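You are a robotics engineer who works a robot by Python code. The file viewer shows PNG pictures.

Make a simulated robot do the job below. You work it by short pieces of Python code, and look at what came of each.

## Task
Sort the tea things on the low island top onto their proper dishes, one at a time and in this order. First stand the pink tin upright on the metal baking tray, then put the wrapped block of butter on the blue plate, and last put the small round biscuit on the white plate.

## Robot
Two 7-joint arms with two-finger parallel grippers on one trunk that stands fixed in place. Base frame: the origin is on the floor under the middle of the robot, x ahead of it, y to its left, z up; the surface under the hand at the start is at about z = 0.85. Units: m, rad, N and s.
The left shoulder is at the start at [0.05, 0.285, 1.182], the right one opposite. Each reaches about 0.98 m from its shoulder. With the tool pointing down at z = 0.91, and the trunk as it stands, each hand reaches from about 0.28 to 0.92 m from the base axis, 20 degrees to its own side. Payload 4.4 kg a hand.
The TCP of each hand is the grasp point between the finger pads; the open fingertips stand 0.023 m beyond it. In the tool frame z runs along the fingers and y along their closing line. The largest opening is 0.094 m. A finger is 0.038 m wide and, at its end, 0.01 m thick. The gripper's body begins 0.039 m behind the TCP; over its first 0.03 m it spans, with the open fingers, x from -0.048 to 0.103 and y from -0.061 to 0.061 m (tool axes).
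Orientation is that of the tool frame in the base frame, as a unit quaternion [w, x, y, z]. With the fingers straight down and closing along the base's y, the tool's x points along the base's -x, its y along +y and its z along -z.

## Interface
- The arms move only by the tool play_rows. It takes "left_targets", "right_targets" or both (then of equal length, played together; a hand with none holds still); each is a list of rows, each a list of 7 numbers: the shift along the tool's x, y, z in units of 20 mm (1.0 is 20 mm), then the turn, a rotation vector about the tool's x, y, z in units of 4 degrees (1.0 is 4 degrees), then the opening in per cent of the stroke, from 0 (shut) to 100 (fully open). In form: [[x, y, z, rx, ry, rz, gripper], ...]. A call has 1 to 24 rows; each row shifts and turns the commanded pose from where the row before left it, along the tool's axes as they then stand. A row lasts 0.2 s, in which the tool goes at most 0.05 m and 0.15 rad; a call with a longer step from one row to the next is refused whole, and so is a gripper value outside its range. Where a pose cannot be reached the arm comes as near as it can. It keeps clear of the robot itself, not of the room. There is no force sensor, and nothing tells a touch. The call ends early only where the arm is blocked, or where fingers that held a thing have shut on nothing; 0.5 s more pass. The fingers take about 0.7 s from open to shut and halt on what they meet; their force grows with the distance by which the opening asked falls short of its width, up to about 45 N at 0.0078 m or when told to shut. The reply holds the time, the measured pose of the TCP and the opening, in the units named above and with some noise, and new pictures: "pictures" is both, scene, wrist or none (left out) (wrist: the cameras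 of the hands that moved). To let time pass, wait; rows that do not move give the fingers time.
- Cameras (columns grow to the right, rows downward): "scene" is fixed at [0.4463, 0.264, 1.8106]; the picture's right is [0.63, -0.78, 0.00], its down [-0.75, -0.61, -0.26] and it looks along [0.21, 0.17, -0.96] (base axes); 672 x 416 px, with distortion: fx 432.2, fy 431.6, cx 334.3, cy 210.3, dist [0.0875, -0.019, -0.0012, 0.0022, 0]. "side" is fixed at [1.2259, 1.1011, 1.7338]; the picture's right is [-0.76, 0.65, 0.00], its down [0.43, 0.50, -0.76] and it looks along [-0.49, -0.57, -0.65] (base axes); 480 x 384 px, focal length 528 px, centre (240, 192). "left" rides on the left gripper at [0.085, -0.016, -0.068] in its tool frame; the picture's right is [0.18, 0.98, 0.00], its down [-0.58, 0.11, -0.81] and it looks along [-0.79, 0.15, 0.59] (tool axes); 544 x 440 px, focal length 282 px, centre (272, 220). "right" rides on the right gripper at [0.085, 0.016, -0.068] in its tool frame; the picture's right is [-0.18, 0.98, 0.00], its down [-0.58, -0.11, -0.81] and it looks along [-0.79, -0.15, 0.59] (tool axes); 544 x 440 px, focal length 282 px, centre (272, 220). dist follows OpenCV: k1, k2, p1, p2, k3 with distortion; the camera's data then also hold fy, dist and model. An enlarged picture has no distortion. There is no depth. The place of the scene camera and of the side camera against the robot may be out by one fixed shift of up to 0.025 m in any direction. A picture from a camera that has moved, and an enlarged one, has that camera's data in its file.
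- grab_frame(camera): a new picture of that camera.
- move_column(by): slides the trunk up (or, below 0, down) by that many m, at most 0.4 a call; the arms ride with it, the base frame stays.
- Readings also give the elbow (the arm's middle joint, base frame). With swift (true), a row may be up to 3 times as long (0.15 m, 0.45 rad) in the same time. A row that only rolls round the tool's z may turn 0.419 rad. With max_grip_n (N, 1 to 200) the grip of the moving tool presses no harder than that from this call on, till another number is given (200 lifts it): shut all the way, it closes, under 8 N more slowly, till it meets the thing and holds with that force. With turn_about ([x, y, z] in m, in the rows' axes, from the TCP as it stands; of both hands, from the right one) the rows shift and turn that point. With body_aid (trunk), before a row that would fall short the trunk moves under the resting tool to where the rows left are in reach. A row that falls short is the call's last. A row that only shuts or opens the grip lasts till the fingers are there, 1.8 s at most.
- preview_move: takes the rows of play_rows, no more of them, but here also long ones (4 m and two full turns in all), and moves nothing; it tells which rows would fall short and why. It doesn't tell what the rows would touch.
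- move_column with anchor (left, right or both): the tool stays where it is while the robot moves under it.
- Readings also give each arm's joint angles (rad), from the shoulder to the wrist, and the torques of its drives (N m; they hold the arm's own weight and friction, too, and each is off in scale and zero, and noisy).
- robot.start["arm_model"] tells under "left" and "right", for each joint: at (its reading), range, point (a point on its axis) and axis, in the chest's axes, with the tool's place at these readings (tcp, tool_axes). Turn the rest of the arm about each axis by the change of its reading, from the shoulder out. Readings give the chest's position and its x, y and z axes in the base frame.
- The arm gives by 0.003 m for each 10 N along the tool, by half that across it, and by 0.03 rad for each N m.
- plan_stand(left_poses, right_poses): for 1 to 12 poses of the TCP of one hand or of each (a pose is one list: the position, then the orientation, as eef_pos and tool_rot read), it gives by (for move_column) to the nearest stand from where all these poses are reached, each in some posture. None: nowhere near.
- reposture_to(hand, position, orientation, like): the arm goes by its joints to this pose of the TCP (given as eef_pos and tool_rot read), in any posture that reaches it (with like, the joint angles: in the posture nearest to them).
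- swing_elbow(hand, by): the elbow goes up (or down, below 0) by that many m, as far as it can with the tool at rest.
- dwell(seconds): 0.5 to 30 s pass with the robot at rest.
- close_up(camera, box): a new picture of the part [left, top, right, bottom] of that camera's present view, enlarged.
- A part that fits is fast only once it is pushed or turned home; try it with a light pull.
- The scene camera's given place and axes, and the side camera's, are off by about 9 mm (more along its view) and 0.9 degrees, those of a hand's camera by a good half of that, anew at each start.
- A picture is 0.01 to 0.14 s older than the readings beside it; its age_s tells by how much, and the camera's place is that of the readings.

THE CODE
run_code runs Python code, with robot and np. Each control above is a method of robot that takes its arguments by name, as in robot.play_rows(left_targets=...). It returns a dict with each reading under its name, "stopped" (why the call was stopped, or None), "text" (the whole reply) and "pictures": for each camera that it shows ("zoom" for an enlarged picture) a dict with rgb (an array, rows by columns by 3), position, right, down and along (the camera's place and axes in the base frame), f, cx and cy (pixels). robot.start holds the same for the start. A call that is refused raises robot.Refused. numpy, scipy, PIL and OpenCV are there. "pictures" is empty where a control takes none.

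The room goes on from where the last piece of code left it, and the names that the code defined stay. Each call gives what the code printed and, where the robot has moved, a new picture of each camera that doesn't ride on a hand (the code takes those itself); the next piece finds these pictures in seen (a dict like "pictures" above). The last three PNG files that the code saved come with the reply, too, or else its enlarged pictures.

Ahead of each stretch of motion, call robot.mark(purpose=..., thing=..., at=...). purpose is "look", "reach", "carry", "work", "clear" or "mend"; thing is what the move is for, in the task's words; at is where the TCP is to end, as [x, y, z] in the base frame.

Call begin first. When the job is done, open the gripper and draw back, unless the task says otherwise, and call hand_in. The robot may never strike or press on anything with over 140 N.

Request:
begin()

```text
The code runs in /workdir/runs/start0.
clock: 0.0
left_eef_pos: [0.3819, 0.4479, 1.0984]
left_tool_rot: [0.0, 0.0, 1.0, 0.0]
left_opening: 0.0941
left_joint angles: [0.487, 1.403, -0.173, 2.279, 1.667, -1.911, 0.78]
left_joint torques: [10.32, 17.73, 9.76, -0.82, 0.17, -0.09, -0.31]
left_elbow: [0.1012, 0.6977, 1.1233]
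right_eef_pos: [0.5104, 0.0072, 1.115]
right_tool_rot: [0.0, 0.0, 1.0, 0.0]
right_opening: 0.0939
right_joint angles: [1.515, 0.258, -1.278, 1.758, -1.573, 1.855, -1.651]
right_joint torques: [23.62, 0.01, 15.53, 1.34, -0.16, -0.41, -0.18]
right_elbow: [0.4588, -0.372, 1.1626]
trunk travel left (down, up): [-0.261, 0.302]
chest position: [0.0001, 0.0008, 1.1822]
chest axes: [[1.0, 0.0, 0.0], [0.0, 1.0, 0.0], [0.0, 0.0, 1.0]]
at 0 s; pictures: scene, side
```

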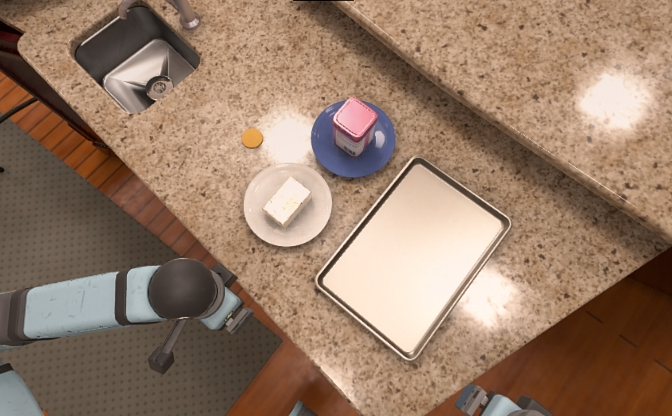

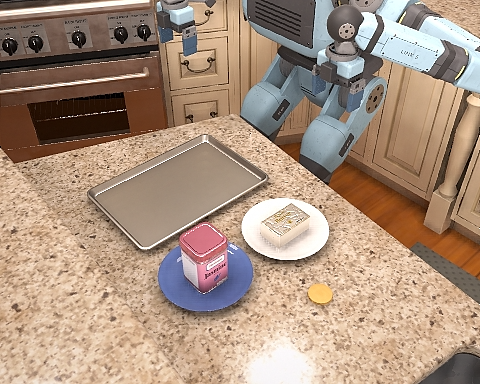

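```python
from PIL import Image
print(robot.start.keys())
print(robot.start['text'])
for k,v in robot.start['pictures'].items():
    print(k,{a:b for a,b in v.items() if a!='rgb'})
print(robot.start['arm_model'])
z1=robot.close_up(camera='scene',box=[220,80,420,260])['pictures']['zoom']
z2=robot.close_up(camera='side',box=[145,180,345,330])['pictures']['zoom']
for z in (z1,z2): print(z['rgb'].shape,{a:b for a,b in z.items() if a!='rgb'})
```

```text
dict_keys(['stopped', 'text', 'clock', 'left_eef_pos', 'left_tool_rot', 'left_opening', 'left_joint angles', 'left_joint torques', 'left_elbow', 'right_eef_pos', 'right_tool_rot', 'right_opening', 'right_joint angles', 'right_joint torques', 'right_elbow', 'trunk travel left (down, up)', 'chest position', 'chest axes', 'pictures', 'arm_model'])
clock: 0.0
left_eef_pos: [0.3819, 0.4479, 1.0984]
left_tool_rot: [0.0, 0.0, 1.0, 0.0]
left_opening: 0.0941
left_joint angles: [0.487, 1.403, -0.173, 2.279, 1.667, -1.911, 0.78]
left_joint torques: [10.32, 17.73, 9.76, -0.82, 0.17, -0.09, -0.31]
left_elbow: [0.1012, 0.6977, 1.1233]
right_eef_pos: [0.5104, 0.0072, 1.115]
right_tool_rot: [0.0, 0.0, 1.0, 0.0]
right_opening: 0.0939
right_joint angles: [1.515, 0.258, -1.278, 1.758, -1.573, 1.855, -1.651]
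right_joint torques: [23.62, 0.01, 15.53, 1.34, -0.16, -0.41, -0.18]
right_elbow: [0.4588, -0.372, 1.1626]
trunk travel left (down, up): [-0.261, 0.302]
chest position: [0.0001, 0.0008, 1.1822]
chest axes: [[1.0, 0.0, 0.0], [0.0, 1.0, 0.0], [0.0, 0.0, 1.0]]
scene {'position': array([0.4463, 0.264 , 1.8106]), 'right': array([ 0.629 , -0.7774,  0.    ]), 'down': array([-0.7497, -0.6066, -0.2646]), 'along': array([ 0.2057,  0.1665, -0.9643]), 'f': 432.2, 'cx': 334.3, 'cy': 210.3, 'fy': 431.6, 'dist': array([ 0.0875, -0.019 , -0.0012,  0.0022,  0.    ]), 'model': 'radial', 'age_s': 0.021}
right {'position': array([0.4258, 0.024 , 1.183 ]), 'right': array([1.846e-01, 9.828e-01, 8.000e-04]), 'down': array([ 0.582 , -0.11  ,  0.8057]), 'along': array([ 0.792 , -0.1482, -0.5923]), 'f': 281.7, 'cx': 272.0, 'cy': 220.0, 'age_s': 0.023}
left {'position': array([0.2982, 0.431 , 1.1653]), 'right': array([-0.1844,  0.9828,  0.0014]), 'down': array([0.5806, 0.1078, 0.807 ]), 'along': array([ 0.7931,  0.1496, -0.5906]), 'f': 281.7, 'cx': 272.0, 'cy': 220.0, 'age_s': 0.02}
side {'position': array([1.2259, 1.1011, 1.7338]), 'right': array([-0.7587,  0.6515,  0.    ]), 'down': array([ 0.4259,  0.496 , -0.7567]), 'along': array([-0.493 , -0.5741, -0.6538]), 'f': 527.5, 'cx': 240.0, 'cy': 192.0, 'age_s': 0.049}
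{'left': {'at': [0.48747, 1.40255, -0.17226, 2.27923, 1.66731, -1.91061, 0.78016], 'range': [[-1.15192, 2.96706], [-0.40143, 2.56563], [-2.56563, 2.56563], [0.03491, 2.51327], [-2.86234, 2.86234], [-2.00713, 2.00713], [-3.00197, 3.00197]], 'point': [[0.05, 0.2094, 0.0], [0.05, 0.285, 0.0], [0.0599, 0.4092, -0.0186], [0.1019, 0.6985, -0.0559], [0.2012, 0.6282, -0.0114], [0.3835, 0.4478, 0.0793], [0.3835, 0.4478, 0.0243]], 'axis': [[0.0, -1.0, 0.0], [0.8835, 0.0, 0.4684], [-0.0784, -0.9859, 0.1479], [0.3035, -0.165, -0.9384], [-0.67, 0.6633, -0.3333], [-0.7035, -0.7107, 0.0], [-0.0001, 0.0, 1.0]], 'slides': [False, False, False, False, False, False, False], 'tcp': [0.3835, 0.4478, -0.0827], 'tool_axes': [[-1.0, 0.0002, -0.0001], [0.0002, 1.0, 0.0], [0.0001, 0.0, -1.0]]}, 'right': {'at': [1.51495, 0.25813, -1.27723, 1.75755, -1.57272, 1.85528, -1.65038], 'range': [[-1.15192, 2.96706], [-0.40143, 2.56563], [-2.56563, 2.56563], [0.03491, 2.51327], [-2.86234, 2.86234], [-2.00713, 2.00713], [-3.00197, 3.00197]], 'point': [[0.05, -0.2094, 0.0], [0.05, -0.285, 0.0], [0.1716, -0.3172, -0.0068], [0.4607, -0.3737, -0.0171], [0.4904, -0.2528, 0.0187], [0.5111, 0.0075, 0.095], [0.5111, 0.0074, 0.04]], 'axis': [[0.0, -1.0, 0.0], [-0.0558, 0.0, -0.9984], [0.9654, -0.2552, -0.0539], [-0.0204, -0.2798, 0.9598], [0.0763, 0.9568, 0.2805], [-0.9968, 0.0795, -0.0001], [0.0, -0.0001, -1.0]], 'slides': [False, False, False, False, False, False, False], 'tcp': [0.5111, 0.0074, -0.067], 'tool_axes': [[-1.0, 0.0001, 0.0], [0.0001, 1.0, -0.0001], [0.0, -0.0001, -1.0]]}}
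(416, 672, 3) {'position': array([0.4463, 0.264 , 1.8106]), 'right': array([ 0.629 , -0.7774,  0.    ]), 'down': array([-0.7497, -0.6066, -0.2646]), 'along': array([ 0.2057,  0.1665, -0.9643]), 'f': 1003.8, 'cx': 369.1, 'cy': 300.4, 'age_s': 0.021}
(384, 480, 3) {'position': array([1.2259, 1.1011, 1.7338]), 'right': array([-0.7587,  0.6515,  0.    ]), 'down': array([ 0.4259,  0.496 , -0.7567]), 'along': array([-0.493 , -0.5741, -0.6538]), 'f': 1266.0, 'cx': 228.0, 'cy': 40.8, 'age_s': 0.049}
at 0 s; pictures: 002_zoom.png, 003_zoom.png
```

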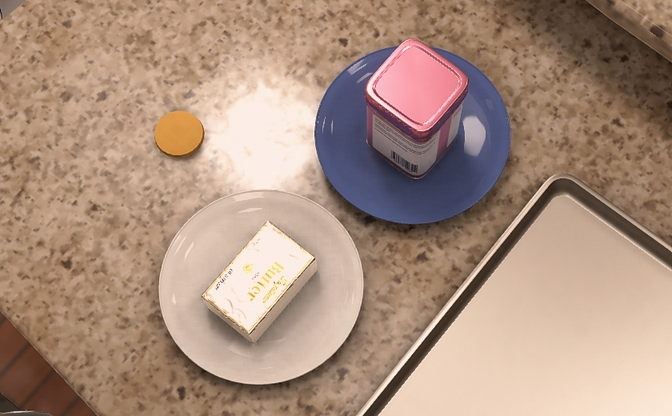

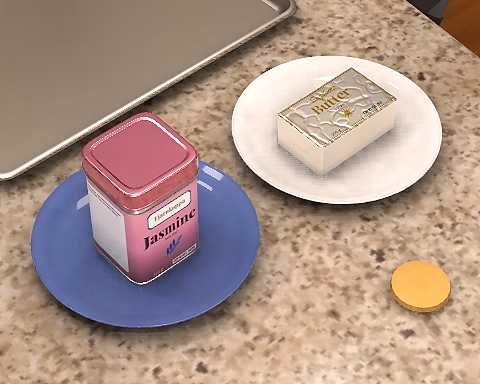

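```python
import cv2
def save(p,name,scale=1):
    im=Image.fromarray(p['rgb'] if isinstance(p,dict) else p)
    if scale!=1: im=im.resize((int(im.width*scale),int(im.height*scale)),Image.LANCZOS)
    im.save(name)
L0=robot.grab_frame(camera='left')['pictures']['left']
R0=robot.grab_frame(camera='right')['pictures']['right']
save(L0,'L0.png',2);save(R0,'R0.png',2)
```

```text
at 0 s; pictures: L0.png, R0.png
```

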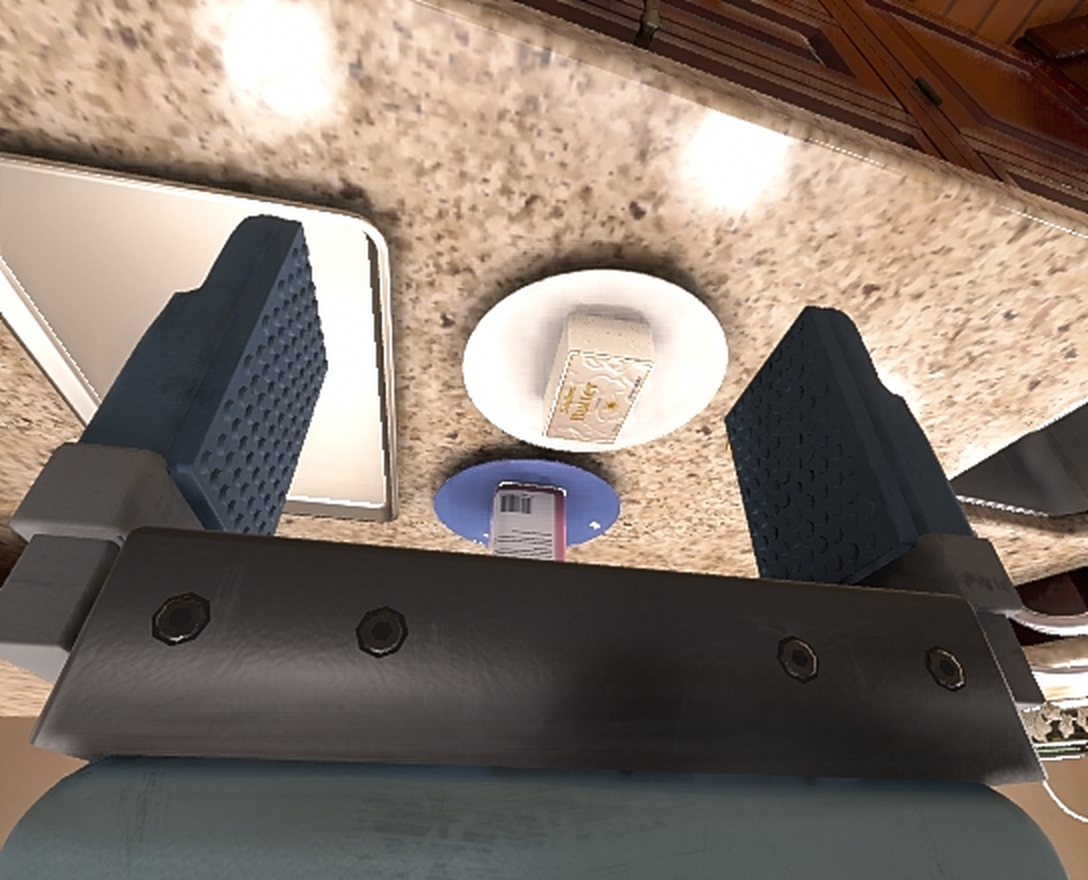

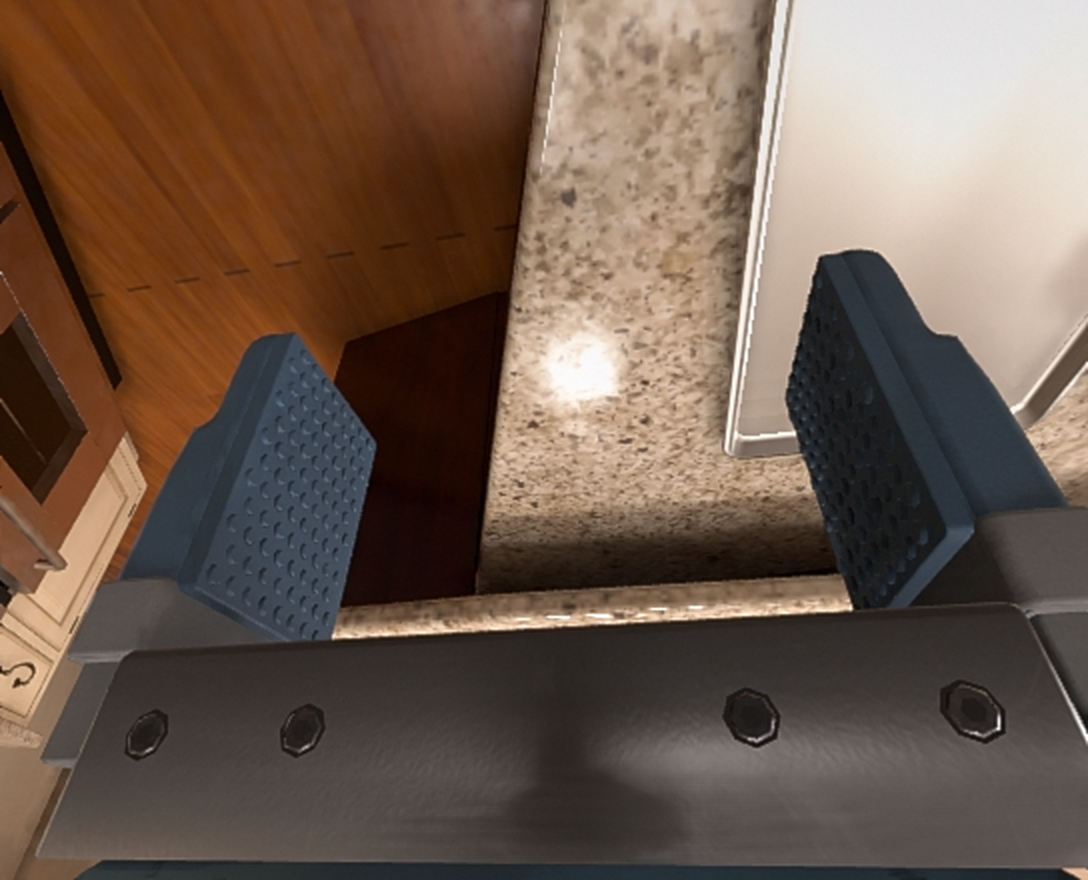

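```python
def zoom(cam,box):
    return robot.close_up(camera=cam,box=box)['pictures']['zoom']
def ray(p,u,v):
    if 'dist' in p and p['dist'] is not None:
        K=np.array([[p['f'],0,p['cx']],[0,p['fy'],p['cy']],[0,0,1]])
        x,y=cv2.undistortPoints(np.array([[[u,v]]],float),K,np.array(p['dist']))[0,0]
    else:
        x=(u-p['cx'])/p['f'];y=(v-p['cy'])/p['f']
    d=p['right']*x+p['down']*y+p['along']
    return np.array(p['position'],float),d/np.linalg.norm(d)
def onz(p,u,v,z):
    o,d=ray(p,u,v);return o+d*(z-o[2])/d[2]
def tri(*obs):
    A=np.zeros((3,3));b=np.zeros(3);rs=[]
    for p,u,v in obs:
        o,d=ray(p,u,v);M=np.eye(3)-np.outer(d,d);A+=M;b+=M@o;rs.append((o,M))
    X=np.linalg.solve(A,b)
    return X,[round(float(np.linalg.norm(M@(X-o))),4) for o,M in rs]
def proj(p,X):
    d=np.array(X)-p['position'];x=d@p['right']/(d@p['along']);y=d@p['down']/(d@p['along'])
    if 'dist' in p and p['dist'] is not None:
        k1,k2,p1,p2,k3=p['dist'];r2=x*x+y*y;f=1+k1*r2+k2*r2*r2
        x,y=x*f+2*p1*x*y+p2*(r2+2*x*x),y*f+p1*(r2+2*y*y)+2*p2*x*y
        return np.array([p['cx']+p['f']*x,p['cy']+p['fy']*y])
    return np.array([p['cx']+p['f']*x,p['cy']+p['f']*y])
np.set_printoptions(precision=4,suppress=True)
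tS=zoom('scene',[299,92,411,162]); tD=zoom('side',[160,220,255,296]); tL=zoom('left',[212,215,316,299])
```

```text
at 0 s; pictures: 006_zoom.png, 007_zoom.png, 008_zoom.png
```

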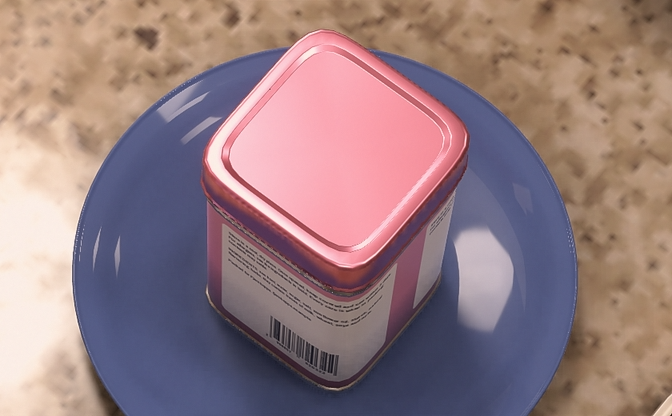

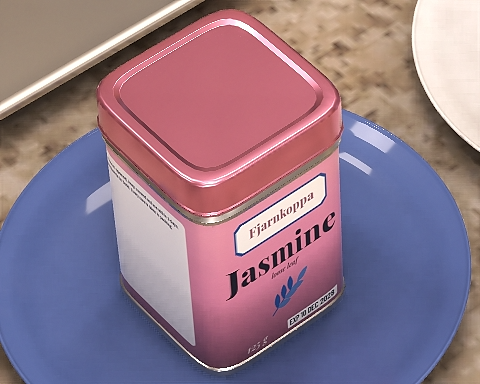

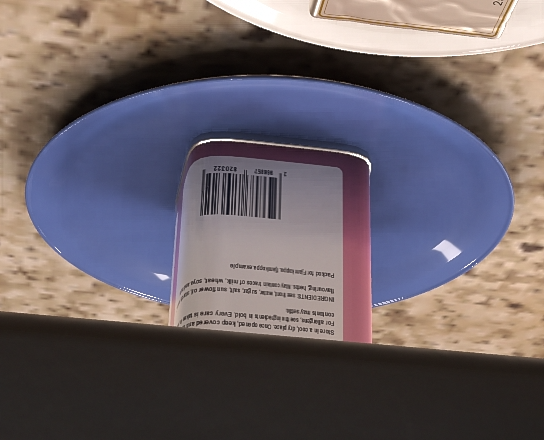

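```python
bS=zoom('scene',[232,167,344,237]); bD=zoom('side',[238,190,333,266]); bL=zoom('left',[228,125,368,238])
```

```text
at 0 s; pictures: 009_zoom.png, 010_zoom.png, 011_zoom.png
```

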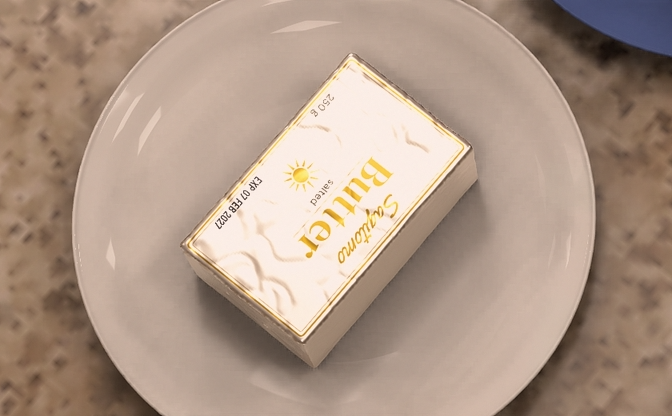

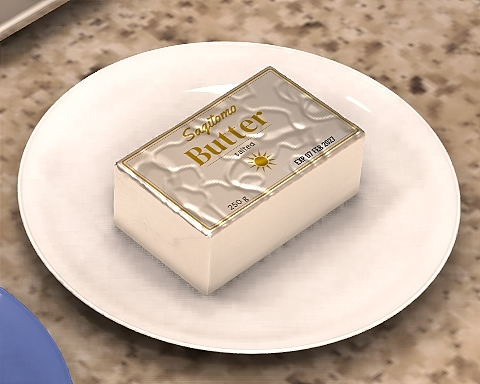

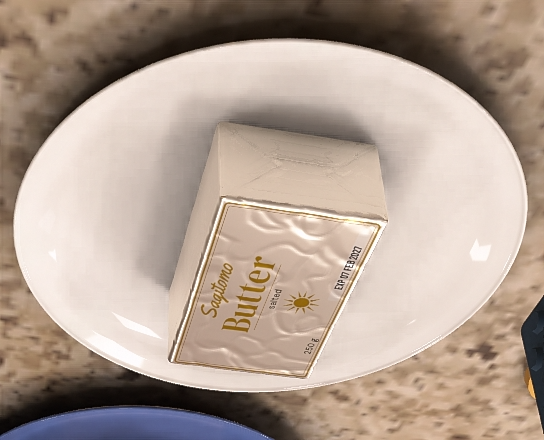

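```python
cS=zoom('scene',[196,103,308,173]); cD=zoom('side',[280,262,360,326])
```

```text
at 0 s; pictures: 012_zoom.png, 013_zoom.png
```

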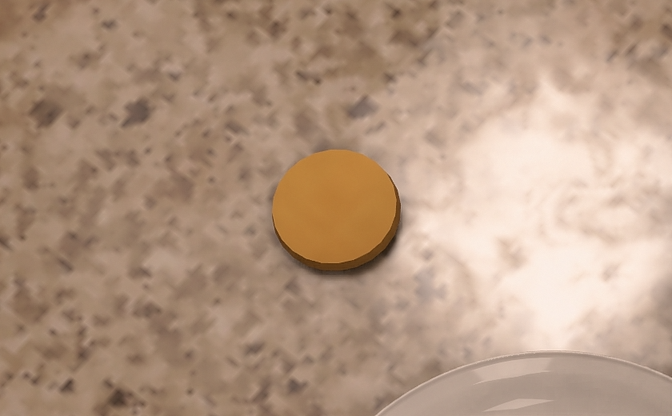

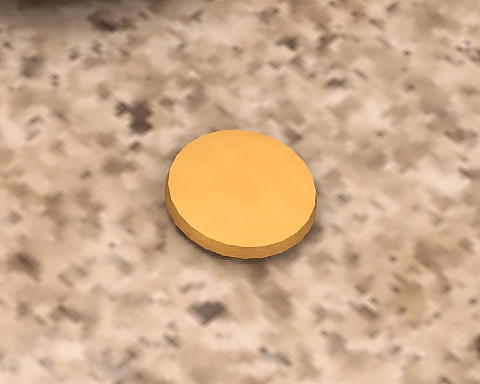

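```python
B={'FL':((351,54),(209,235),(307,378)),'FR':((473,147),(114,163),(168,362)),'NR':((303,343),(270,66),(220,196)),'NL':((181,246),(364,132),(388,222)),'sun':((301,175),(261,161),(301,303))}
for k,(s,d,l) in B.items():
    print(k,'SD',*tri((bS,*s),(bD,*d)),'SL',*tri((bS,*s),(bL,*l)),'DL',*tri((bD,*d),(bL,*l)))
print('NRb',tri((bS,315,368),(bL,218,123)))
print('FRb',tri((bS,478,178),(bD,114,224)))
print('NLb',tri((bD,358,192),(bL,377,146)))
print('biscuit',tri((cS,335,206),(cD,242,188)))
print('tin top',tri((tS,336,148),(tD,219,96)))
```

```text
FL SD [0.6375 0.5448 0.91  ] [0.0017, 0.0017] SL [0.639  0.5477 0.9077] [0.0032, 0.0032] DL [0.6365 0.5484 0.9111] [0.0017, 0.0017]
FR SD [0.6385 0.4858 0.9104] [0.0012, 0.0012] SL [0.6405 0.4904 0.9058] [0.0041, 0.0041] DL [0.6376 0.4908 0.9111] [0.0033, 0.0033]
NR SD [0.5424 0.4861 0.9119] [0.0018, 0.0018] SL [0.544  0.4897 0.9093] [0.0041, 0.0041] DL [0.5421 0.491  0.9139] [0.0022, 0.0022]
NL SD [0.5418 0.5446 0.9116] [0.0021, 0.0021] SL [0.5426 0.5462 0.9131] [0.0035, 0.0035] DL [0.5421 0.5486 0.9145] [0.0009, 0.0009]
sun SD [0.5898 0.5281 0.9118] [0.0018, 0.0018] SL [0.5911 0.5309 0.9101] [0.0035, 0.0035] DL [0.5891 0.532  0.9135] [0.0017, 0.0017]
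NRb (array([0.5435, 0.4892, 0.8746]), [0.0048, 0.0048])
FRb (array([0.638 , 0.4861, 0.8719]), [0.0017, 0.0017])
NLb (array([0.5424, 0.5494, 0.8777]), [0.0008, 0.0008])
biscuit (array([0.6603, 0.6898, 0.8719]), [0.003, 0.003])
tin top (array([0.8075, 0.5015, 0.9828]), [0.0008, 0.0008])
at 0 s; pictures: none, as the robot has not moved
```

```python
def projN(p,X):
    d=X-p['position'];w=d@p['along'];x=d@p['right']/w;y=d@p['down']/w
    if 'dist' in p and p['dist'] is not None:
        k1,k2,p1,p2,k3=p['dist'];r2=x*x+y*y;f=1+k1*r2+k2*r2*r2
        x,y=x*f+2*p1*x*y+p2*(r2+2*x*x),y*f+p1*(r2+2*y*y)+2*p2*x*y
        return np.stack([p['cx']+p['f']*x,p['cy']+p['fy']*y],-1)
    return np.stack([p['cx']+p['f']*x,p['cy']+p['f']*y],-1)
def ortho(p,c,half,z,n=500,grid=0.01):
    # up = +x, left = +y
    s=(np.arange(n)-n/2)*(2*half/n)
    X=np.zeros((n,n,3));X[...,0]=c[0]-s[:,None];X[...,1]=c[1]-s[None,:];X[...,2]=z
    uv=projN(p,X).astype(np.float32)
    im=cv2.remap(p['rgb'],uv[...,0],uv[...,1],cv2.INTER_CUBIC).copy()
    if grid:
        ov=im.copy()
        for ax in (0,1):
            for k in range(int(np.ceil((c[ax]-half)/grid)),int(np.floor((c[ax]+half)/grid))+1):
                q=int(round(n/2+(c[ax]-k*grid)/(2*half/n)))
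                if ax==0:
                    cv2.line(ov,(0,q),(n,q),(0,255,0),1);cv2.putText(im,'%.2f'%(k*grid),(0,q-2),0,0.35,(0,0,0),1);cv2.putText(ov,'%.2f'%(k*grid),(0,q-2),0,0.35,(0,0,0),1)
                else:
                    cv2.line(ov,(q,0),(q,n),(0,255,0),1);cv2.putText(im,'%.2f'%(k*grid),(q+1,10),0,0.35,(0,0,0),1);cv2.putText(ov,'%.2f'%(k*grid),(q+1,10),0,0.35,(0,0,0),1)
        im=cv2.addWeighted(im,0.65,ov,0.35,0)
    return im
save(np.hstack([ortho(tS,(0.807,0.502),0.06,0.983,600),ortho(tD,(0.807,0.502),0.06,0.983,600)]),'o1.png')
S0=robot.grab_frame(camera='scene')['pictures']['scene'];D0=robot.grab_frame(camera='side')['pictures']['side']
save(np.hstack([ortho(S0,(0.72,0.42),0.45,0.865,800,0.05),ortho(D0,(0.72,0.42),0.45,0.865,800,0.05)]),'o2.png')
```

```text
at 0 s; pictures: o1.png, o2.png
```

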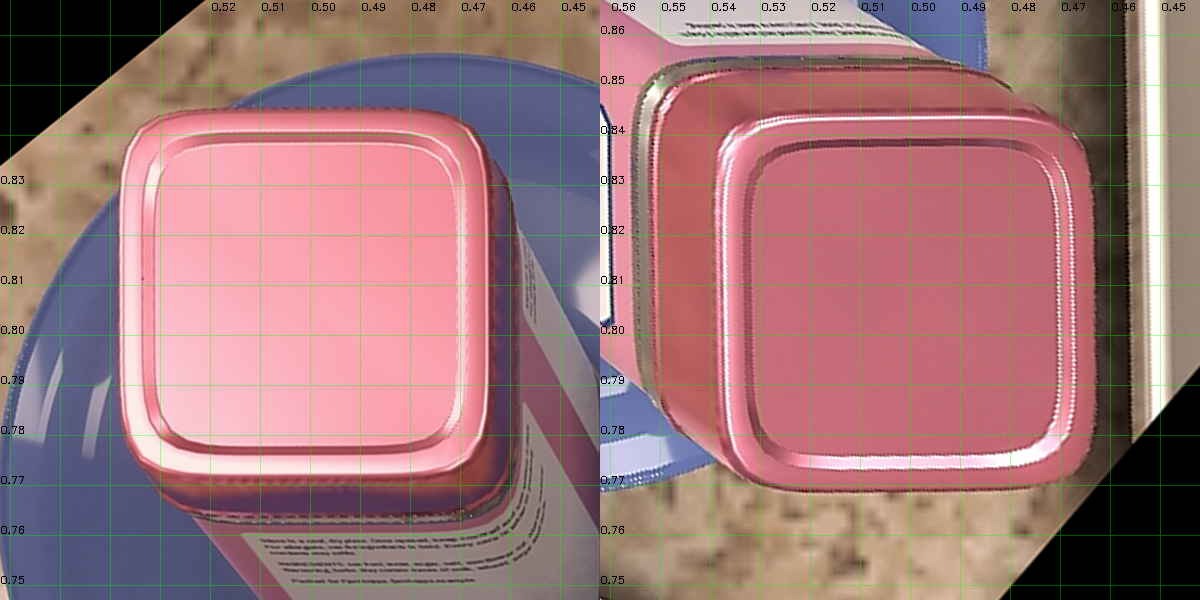

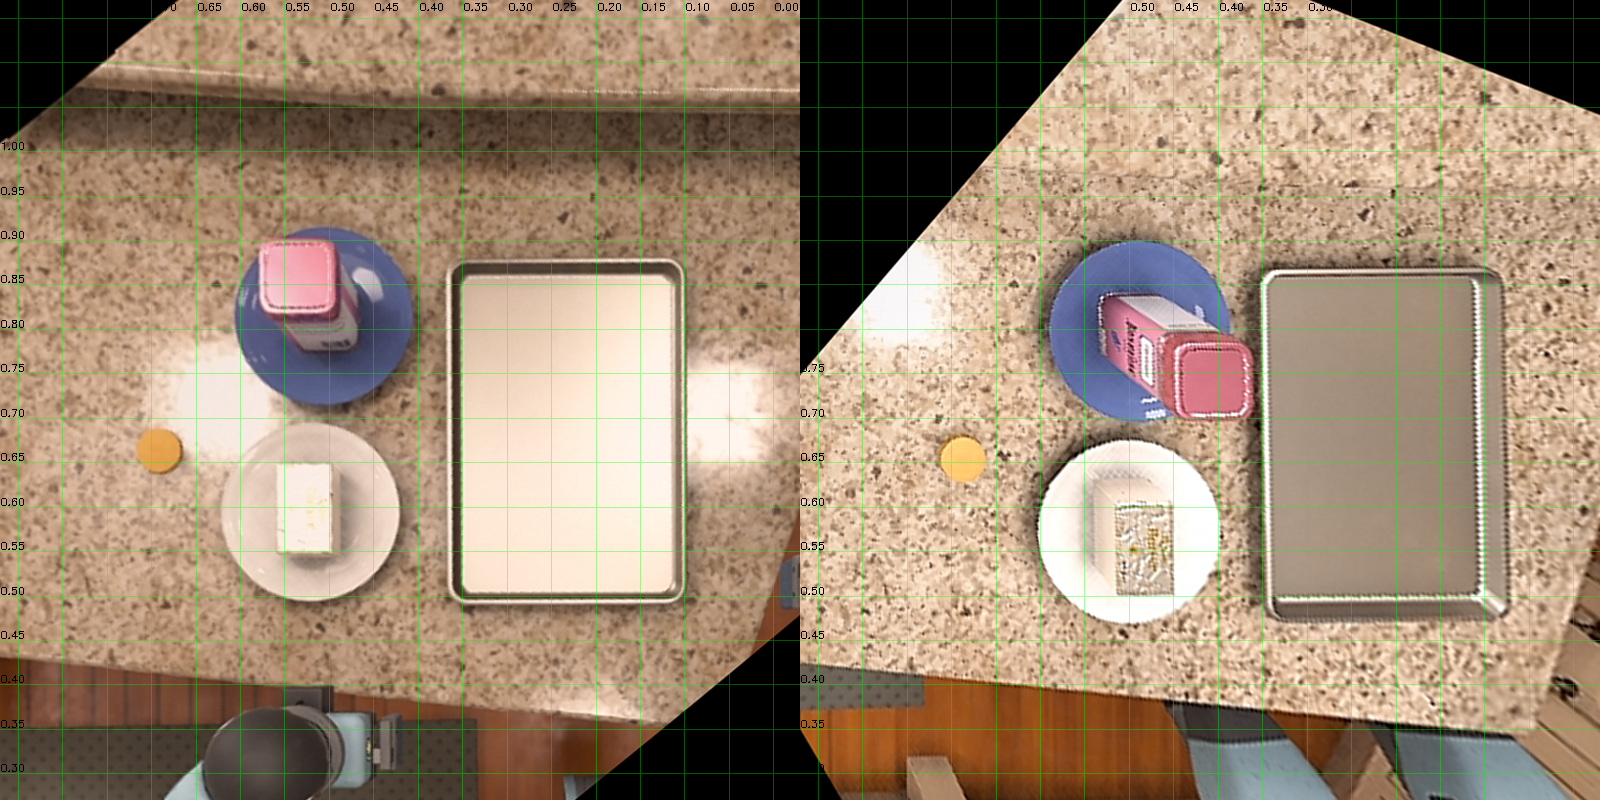

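```python
from scipy.spatial.transform import Rotation as Rot
from scipy.optimize import least_squares
SZ=[zoom('scene',b) for b in ([150,60,374,199],[170,160,394,299],[330,70,554,209],[280,270,504,409],[400,190,624,329])]
DZ=[zoom('side',b) for b in ([240,170,440,330],[100,220,300,380],[130,100,330,260],[0,120,200,280],[270,220,470,380])]
LZ=[zoom('left',b) for b in ([0,0,272,220],[150,0,422,220],[272,40,544,260],[160,130,400,324])]
RZ=[zoom('right',b) for b in ([220,0,420,162],[220,130,420,292])]
def mosaic(ps,c,half,z,n):
    s=(np.arange(n)-n/2)*(2*half/n)
    X=np.zeros((n,n,3));X[...,0]=c[0]-s[:,None];X[...,1]=c[1]-s[None,:];X[...,2]=z
    out=np.zeros((n,n,3),np.uint8)
    for p in ps:
        uv=projN(p,X).astype(np.float32);h,w=p['rgb'].shape[:2]
        ok=(uv[...,0]>1)&(uv[...,0]<w-2)&(uv[...,1]>1)&(uv[...,1]<h-2)&((X-p['position'])@p['along']>0)
        im=cv2.remap(p['rgb'],uv[...,0]-0.5,uv[...,1]-0.5,cv2.INTER_CUBIC)
        out[ok]=im[ok]
    return out
C=(0.68,0.42);H=0.45;N=900;Z0=0.862
MS,MD,ML,MR=[mosaic(p,C,H,Z0,N) for p in (SZ,DZ,LZ,RZ)]
save(np.vstack([np.hstack([MS,MD]),np.hstack([ML,MR])]),'m.png')
print([ (p['position'],p['along']) for p in LZ])
```

```text
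[(array([0.2982, 0.431 , 1.1653]), array([ 0.7931,  0.1496, -0.5906])), (array([0.2982, 0.431 , 1.1653]), array([ 0.7931,  0.1496, -0.5906])), (array([0.2982, 0.431 , 1.1653]), array([ 0.7931,  0.1496, -0.5906])), (array([0.2982, 0.431 , 1.1653]), array([ 0.7931,  0.1496, -0.5906]))]
at 0 s; pictures: m.png
```

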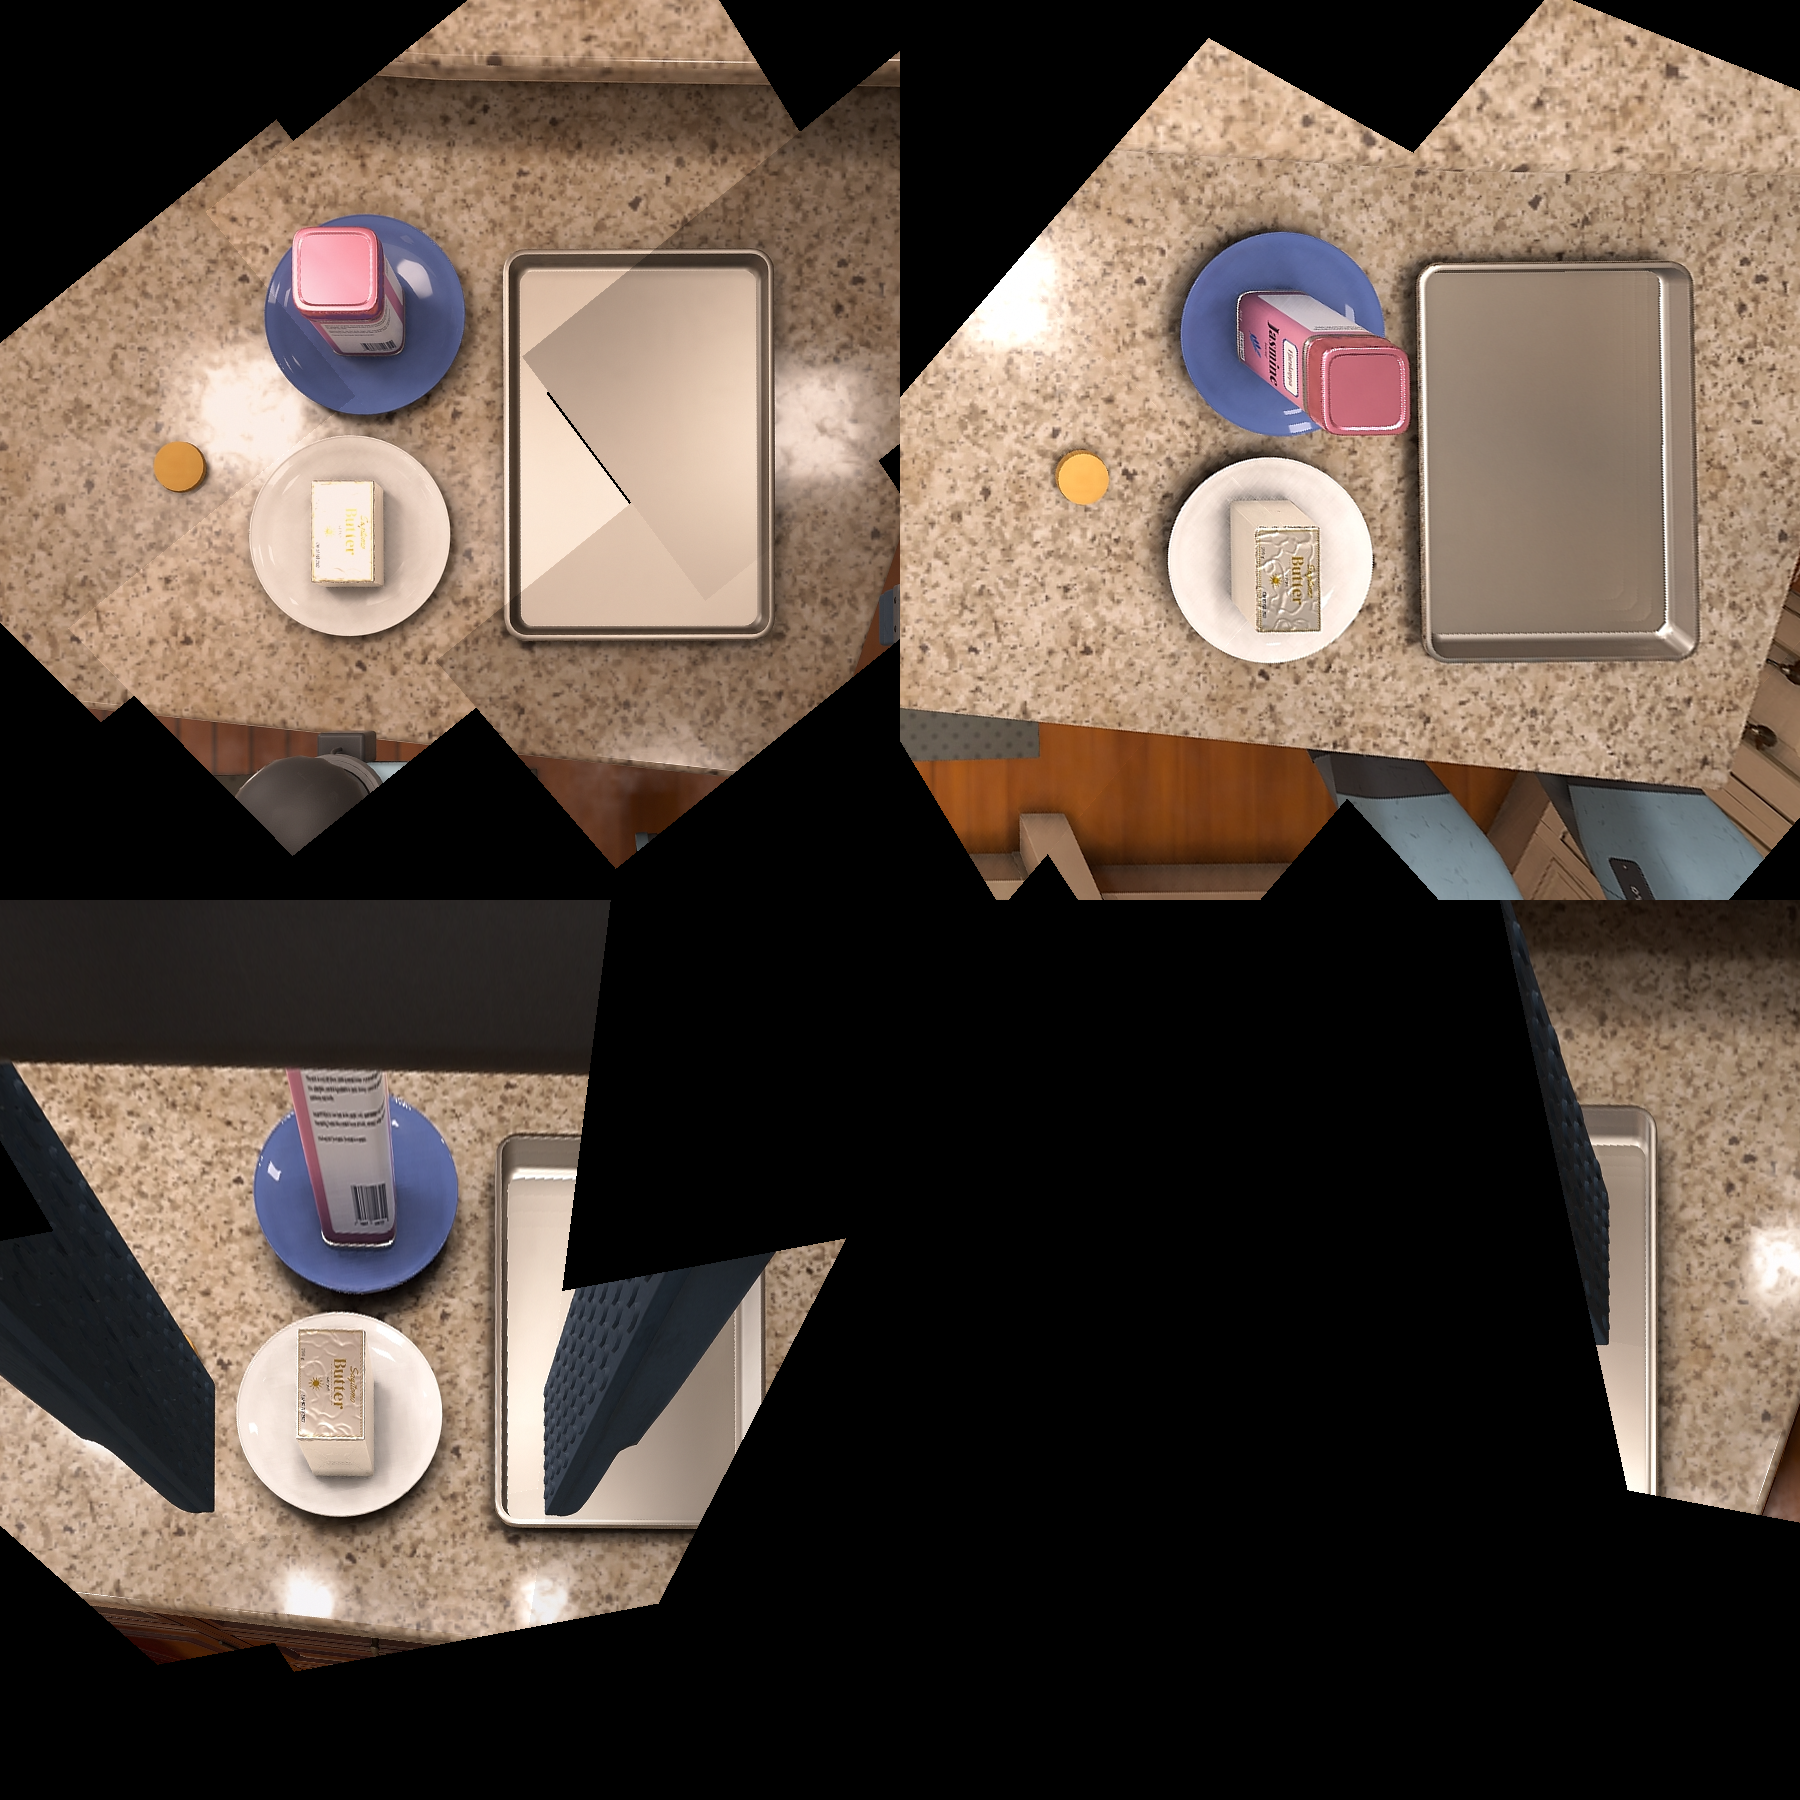

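```python
def prep(M):
    g=cv2.cvtColor(M,cv2.COLOR_RGB2GRAY).astype(np.float32)
    return cv2.GaussianBlur(g,(0,0),1.0)-cv2.GaussianBlur(g,(0,0),6)
def granite(M):
    h=cv2.cvtColor(cv2.GaussianBlur(M,(0,0),2),cv2.COLOR_RGB2HSV)
    return (h[...,0]>5)&(h[...,0]<25)&(h[...,1]>45)&(h[...,1]<150)&(h[...,2]>70)
def pix2w(r,c,z): 
    return np.array([C[0]-(r-N/2)*2*H/N,C[1]-(c-N/2)*2*H/N,z])
def blocked(X):
    x,y=X[:2]
    if x>0.93 or x<0.37+0.09*y+0.01: return True
    if 0.465<x<0.90 and 0.075<y<0.385: return True
    for c,r in (((0.81,0.505),0.125),((0.59,0.517),0.125),((0.66,0.69),0.05)):
        if np.hypot(x-c[0],y-c[1])<r: return True
    return False
def match(MA,MB,zA,zB,w=16,s=24,step=20,thr=0.7):
    A,Bm=prep(MA),prep(MB);vA=MA.sum(-1)>0;vB=granite(MB);out=[]
    for r in range(w+s,N-w-s,step):
        for c in range(w+s,N-w-s,step):
            if blocked(pix2w(r,c,zA)) or not vA[r-w:r+w+1,c-w:c+w+1].all(): continue
            res=cv2.matchTemplate(Bm[r-w-s:r+w+s+1,c-w-s:c+w+s+1],A[r-w:r+w+1,c-w:c+w+1],cv2.TM_CCOEFF_NORMED)
            i,j=np.unravel_index(res.argmax(),res.shape)
            if res[i,j]<thr or min(i,j)<1 or max(i,j)>2*s-1: continue
            if vB[r+i-s-w:r+i-s+w+1,c+j-s-w:c+j-s+w+1].mean()<0.9: continue
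            di=0.5*(res[i-1,j]-res[i+1,j])/(res[i-1,j]-2*res[i,j]+res[i+1,j]);dj=0.5*(res[i,j-1]-res[i,j+1])/(res[i,j-1]-2*res[i,j]+res[i,j+1])
            out.append((pix2w(r,c,zA),pix2w(r+i-s+di,c+j-s+dj,zB)))
    return np.array(out)
def camR(p): 
    R=np.stack([p['right'],p['down'],p['along']],1);u,_,vt=np.linalg.svd(R);return u@vt
def norm_of(p,X):
    d=(X-p['position'])@camR(p);return d[...,:2]/d[...,2:]
def npx(p,u,v): return np.array([(u+0.5-p['cx'])/p['f'],(v+0.5-p['cy'])/p['f']])
views={'S':(SZ[0],'S'),'D':(DZ[0],'D'),'L0':(LZ[0],'L'),'R0':(RZ[0],'R')}
PM=[]
for k,M in (('D',MD),('L0',ML),('R0',MR)):
    m=match(MS,M,Z0,Z0);print(k,len(m),(m[:,1]-m[:,0]).mean(0),(m[:,1]-m[:,0]).std(0))
    PM.append(('S',norm_of(views['S'][0],m[:,0]),k,norm_of(views[k][0],m[:,1])))
PT=[[('S',npx(bS,*s)),('D',npx(bD,*d)),('L0',npx(bL,*l))] for s,d,l in B.values()]
def bundle():
    cams=['S','D','L','R'];hv=[k for k,v in views.items() if v[1] in 'LR']
    def poses(x):
        P={}
        for k,(p,c) in views.items():
            e=x[1+6*cams.index(c):7+6*cams.index(c)].copy();R=camR(p)
            if k in hv: e=e+x[25+6*hv.index(k):31+6*hv.index(k)]
            P[k]=(p['position']+R@e[:3],R@Rot.from_rotvec(e[3:]).as_matrix())
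        return P
    def pl(P,n,z):
        d=np.c_[n,np.ones(len(n))]@P[1].T;return (P[0]+d*((z-P[0][2])/d[:,2])[:,None])[:,:2]
    def f(x):
        P=poses(x);r=[]
        for a,na,b,nb in PM: r.append(((pl(P[a],na,x[0])-pl(P[b],nb,x[0]))/0.0007).ravel())
        for ob in PT:
            A=np.zeros((3,3));bb=np.zeros(3);rs=[]
            for k,n in ob:
                d=P[k][1]@np.r_[n,1];d/=np.linalg.norm(d);M=np.eye(3)-np.outer(d,d);A+=M;bb+=M@P[k][0];rs.append((P[k][0],M))
            X=np.linalg.solve(A,bb)
            for o,M in rs: r.append(M@(X-o)/0.0007)
        sig=np.r_[[.01,.01,.014,.01,.01,.01]*2,[.003,.003,.004,.005,.005,.005]*2,[.0008,.0008,.0008,.0015,.0015,.0015]*len(hv)]
        r.append(x[1:]/sig)
        return np.concatenate(r)
    x0=np.r_[0.86,np.zeros(24+6*len(hv))]
    s=least_squares(f,x0,loss='soft_l1',f_scale=2.5,x_scale=0.003)
    cov=np.linalg.inv(s.jac.T@s.jac)
    print('z',s.x[0],'+-',cov[0,0]**.5,'rms',np.sqrt(np.mean(s.fun**2)));print(s.x[1:].reshape(-1,6))
    return s.x,poses(s.x)
xb,PB=bundle()
def fix(p,c):
    q=dict(p)
    if c in PB: o,R=PB[c]
    else:
        e=xb[1+6*'SDLR'.index(c):7+6*'SDLR'.index(c)];R=camR(p);o=p['position']+R@e[:3];R=R@Rot.from_rotvec(e[3:]).as_matrix()
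    q['position']=o;q['right'],q['down'],q['along']=R.T;q['cx']=p['cx']-0.5;q['cy']=p['cy']-0.5
    return q
def report():
    for k,(s,d,l) in B.items(): print(k,*tri((fix(bS,'S'),*s),(fix(bD,'D'),*d),(fix(bL,'L0'),*l)))
    print('NRb',tri((fix(bS,'S'),315,368),(fix(bL,'L0'),218,123)))
    print('FRb',tri((fix(bS,'S'),478,178),(fix(bD,'D'),114,224)))
    print('NLb',tri((fix(bD,'D'),358,192),(fix(bL,'L0'),377,146)))
    print('biscuit',tri((fix(cS,'S'),335,206),(fix(cD,'D'),242,188)))
    print('tin top',tri((fix(tS,'S'),336,148),(fix(tD,'D'),219,96)))
report()
```

```text
D 329 [-0.0055 -0.0005  0.    ] [0.004  0.0041 0.    ]
L0 146 [0.0035 0.0086 0.    ] [0.0058 0.0035 0.    ]
R0 38 [0.0201 0.0093 0.    ] [0.0022 0.0005 0.    ]
z 0.8605498535033971 +- 0.003735240590135582 rms 0.1921529839214358
[[ 0.0016 -0.0115  0.0062  0.0024 -0.0008  0.0008]
 [-0.0059  0.0095  0.0051 -0.004   0.0007  0.0098]
 [-0.0008  0.0037 -0.0036 -0.0026 -0.003  -0.0099]
 [-0.0001 -0.0042  0.0003  0.0046  0.0001 -0.0042]
 [-0.0001  0.0002 -0.0001 -0.0002 -0.0003 -0.0007]
 [-0.     -0.0003  0.      0.0004  0.     -0.0004]]
FL [0.6516 0.5532 0.905 ] [0.0002, 0.0001, 0.0001]
FR [0.6522 0.4943 0.905 ] [0.0001, 0.0001, 0.0001]
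NR [0.556  0.4945 0.9047] [0.0002, 0.0004, 0.0004]
NL [0.5559 0.5534 0.9053] [0.0005, 0.0001, 0.0005]
sun [0.6038 0.5365 0.9059] [0.0002, 0.0002, 0.0001]
NRb (array([0.5558, 0.4939, 0.8683]), [0.0001, 0.0001])
FRb (array([0.6517, 0.4945, 0.8667]), [0.0003, 0.0003])
NLb (array([0.5557, 0.5537, 0.8677]), [0.0001, 0.0001])
biscuit (array([0.6749, 0.6972, 0.868 ]), [0.0003, 0.0003])
tin top (array([0.8204, 0.5097, 0.9796]), [0.0003, 0.0003])
at 0 s; pictures: none, as the robot has not moved
```

```python
from scipy.spatial.transform import Slerp
def q2R(q): return Rot.from_quat([q[1],q[2],q[3],q[0]])
DOWN=q2R([0,0,1,0])
def ori(yaw=0,pitch=0): return Rot.from_euler('z',yaw,degrees=True)*Rot.from_euler('y',-pitch,degrees=True)*DOWN
cmd={'p':np.array([0.3830,0.4478,1.0988]),'R':DOWN,'g':100.0}
def smooth_path(pts,rad):
    pts=[np.array(p,float) for p in pts];out=[pts[0]]
    for i in range(1,len(pts)-1):
        a,b,c=pts[i-1:i+2];la,lc=np.linalg.norm(a-b),np.linalg.norm(c-b)
        ra=min(rad,la*(0.7 if i==1 else 0.5));rc=min(rad,lc*(0.7 if i==len(pts)-2 else 0.5))
        p0=b+(a-b)/la*ra;p2=b+(c-b)/lc*rc
        for t in np.linspace(0,1,15): out.append((1-t)**2*p0+2*t*(1-t)*b+t*t*p2)
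    out.append(pts[-1]);return np.array(out)
def plan(pts,R=None,g=None,step=0.04,rad=0.06,n=None,rspan=(0,1),gspan=(0,1),start=None):
    st=start or cmd
    P=smooth_path([st['p']]+list(pts),rad);s=np.r_[0,np.cumsum(np.linalg.norm(np.diff(P,axis=0),axis=1))]
    R=st['R'] if R is None else R; g=st['g'] if g is None else g
    ang=(st['R'].inv()*R).magnitude()
    if n is None: n=int(max(2,np.ceil(s[-1]*1.5/step),np.ceil(ang*1.5/0.13/(rspan[1]-rspan[0]))))
    t=np.arange(1,n+1)/n;u=3*t*t-2*t**3
    rv=(st['R'].inv()*R).as_rotvec()
    rows=[];p0,R0=st['p'],st['R']
    for ui in u:
        p=np.array([np.interp(ui*s[-1],s,P[:,k]) for k in range(3)])
        Ri=st['R']*Rot.from_rotvec(rv*np.clip((ui-rspan[0])/(rspan[1]-rspan[0]),0,1))
        gi=st['g']+(g-st['g'])*np.clip((ui-gspan[0])/(gspan[1]-gspan[0]),0,1)
        rows.append([float(v) for v in np.r_[R0.inv().apply(p-p0)/0.02,np.degrees((R0.inv()*Ri).as_rotvec())/4,gi]]);p0,R0=p,Ri
    return rows,{'p':p0,'R':R0,'g':g}
def show(r):
    print('stopped',r['stopped'],'t',r['clock'],'pos',r['left_eef_pos'],'rot',r['left_tool_rot'],'open',r['left_opening'],'cmd',cmd['p'])
    print(' q',r['left_joint angles'],'tau',r['left_joint torques'],'elbow',r['left_elbow'],'chest',r['chest position'])
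def go(pts,kw=None,pictures='wrist',**k):
    rows,end=plan(pts,**k)
    r=robot.play_rows(left_targets=rows,pictures=pictures,**(kw or {}));cmd.update(end);show(r);return r
def grip(g,force=None,n=1):
    kw={'max_grip_n':force} if force else {}
    r=robot.play_rows(left_targets=[[0,0,0,0,0,0,g]]*n,pictures='wrist',**kw);cmd['g']=g;show(r);return r
rows,e=plan([[0.74,0.50,1.085],[0.815,0.51,1.035]],step=0.045)
rows2,e2=plan([[0.82,0.51,0.953]],start=e)
print(len(rows),len(rows2))
print(robot.preview_move(left_targets=rows+rows2)['text'])
print(robot.plan_stand(left_poses=[[0.82,0.51,0.953,0,0,1,0],[0.82,0.51,1.03,0,0,1,0],[0.82,0.51,0.895,0,0,1,0],[0.69,0.245,0.95,0,0,1,0],[0.675,0.697,0.884,0,0,1,0],[0.604,0.524,0.89,0,0,1,0]])['text'])
```

```text
15 4
every row is in reach
by: None
at 0 s; pictures: scene, side
```

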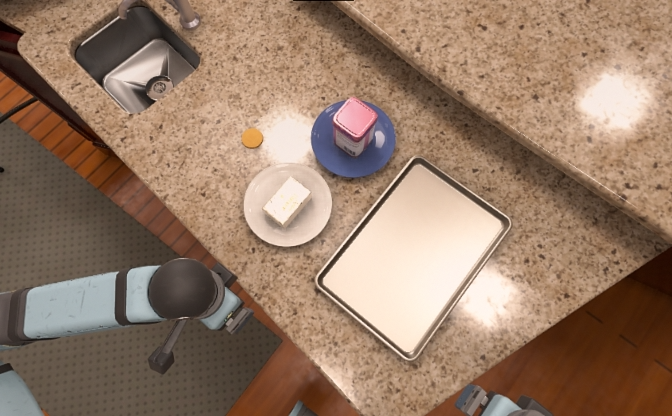

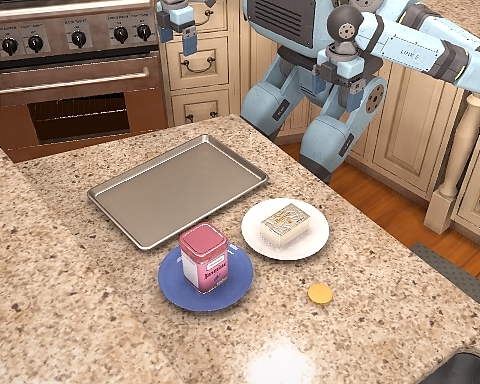

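```python
for nm,p in dict(tin=[0.82,0.51,0.953],blue=[0.82,0.51,0.897],blue2=[0.81,0.51,0.897],tray=[0.69,0.245,0.95],bisc=[0.675,0.697,0.884],butter=[0.604,0.524,0.897]).items():
    rows,e=plan([p],n=12)
    print(nm,robot.preview_move(left_targets=rows)['text'],'|',robot.plan_stand(left_poses=[p+[0,0,1,0]])['text'])
am=robot.start['arm_model']['left'];P=np.array(am['point'])
print(np.linalg.norm(P[3]-P[1]),np.linalg.norm(P[5]-P[3]))
```

```text
tin every row is in reach | by: None
blue every row is in reach | by: None
blue2 every row is in reach | by: None
tray every row is in reach | by: 0.0
bisc every row is in reach | by: -0.1
butter every row is in reach | by: 0.0
0.4204767175480707 0.4005347550463006
at 0 s; pictures: scene, side
```

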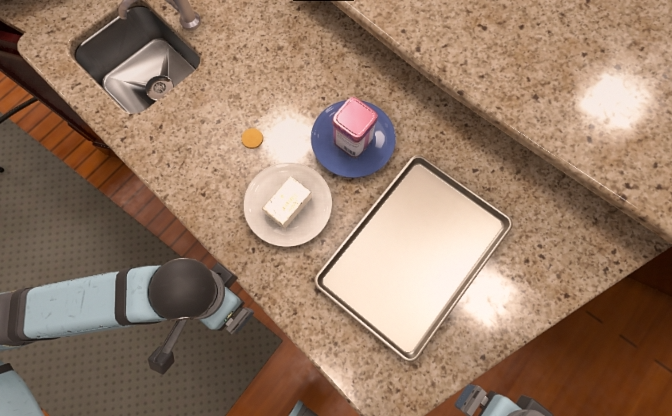

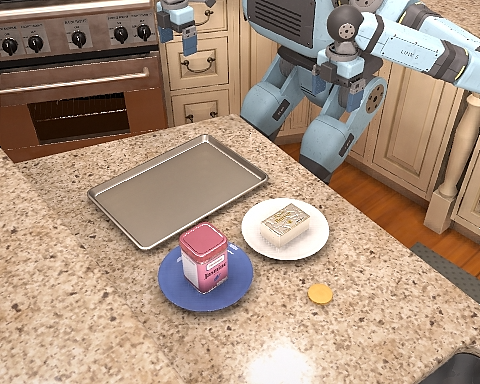

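```python
robot.mark(purpose='reach',thing='pink tin',at=[0.82,0.51,0.956])
r=go([[0.74,0.502,1.085],[0.806,0.51,1.035]],R=ori(0,10),step=0.045)
L1=robot.grab_frame(camera='left')['pictures']['left'];save(L1,'L1.png',2)
```

```text
stopped None t 3.5 pos [0.8074, 0.5091, 1.0361] rot [0.086, 0.001, 0.996, 0.001] open 0.0941 cmd [0.806 0.51  1.035]
 q [1.339, 0.651, -0.946, 0.852, 1.089, -1.623, 0.086] tau [30.13, 3.71, 8.49, 4.78, 0.02, 0.19, -0.27] elbow [0.3915, 0.5263, 1.1162] chest [-0.001, -0.0008, 1.1838]
at 4 s; pictures: scene, side, L1.png
```

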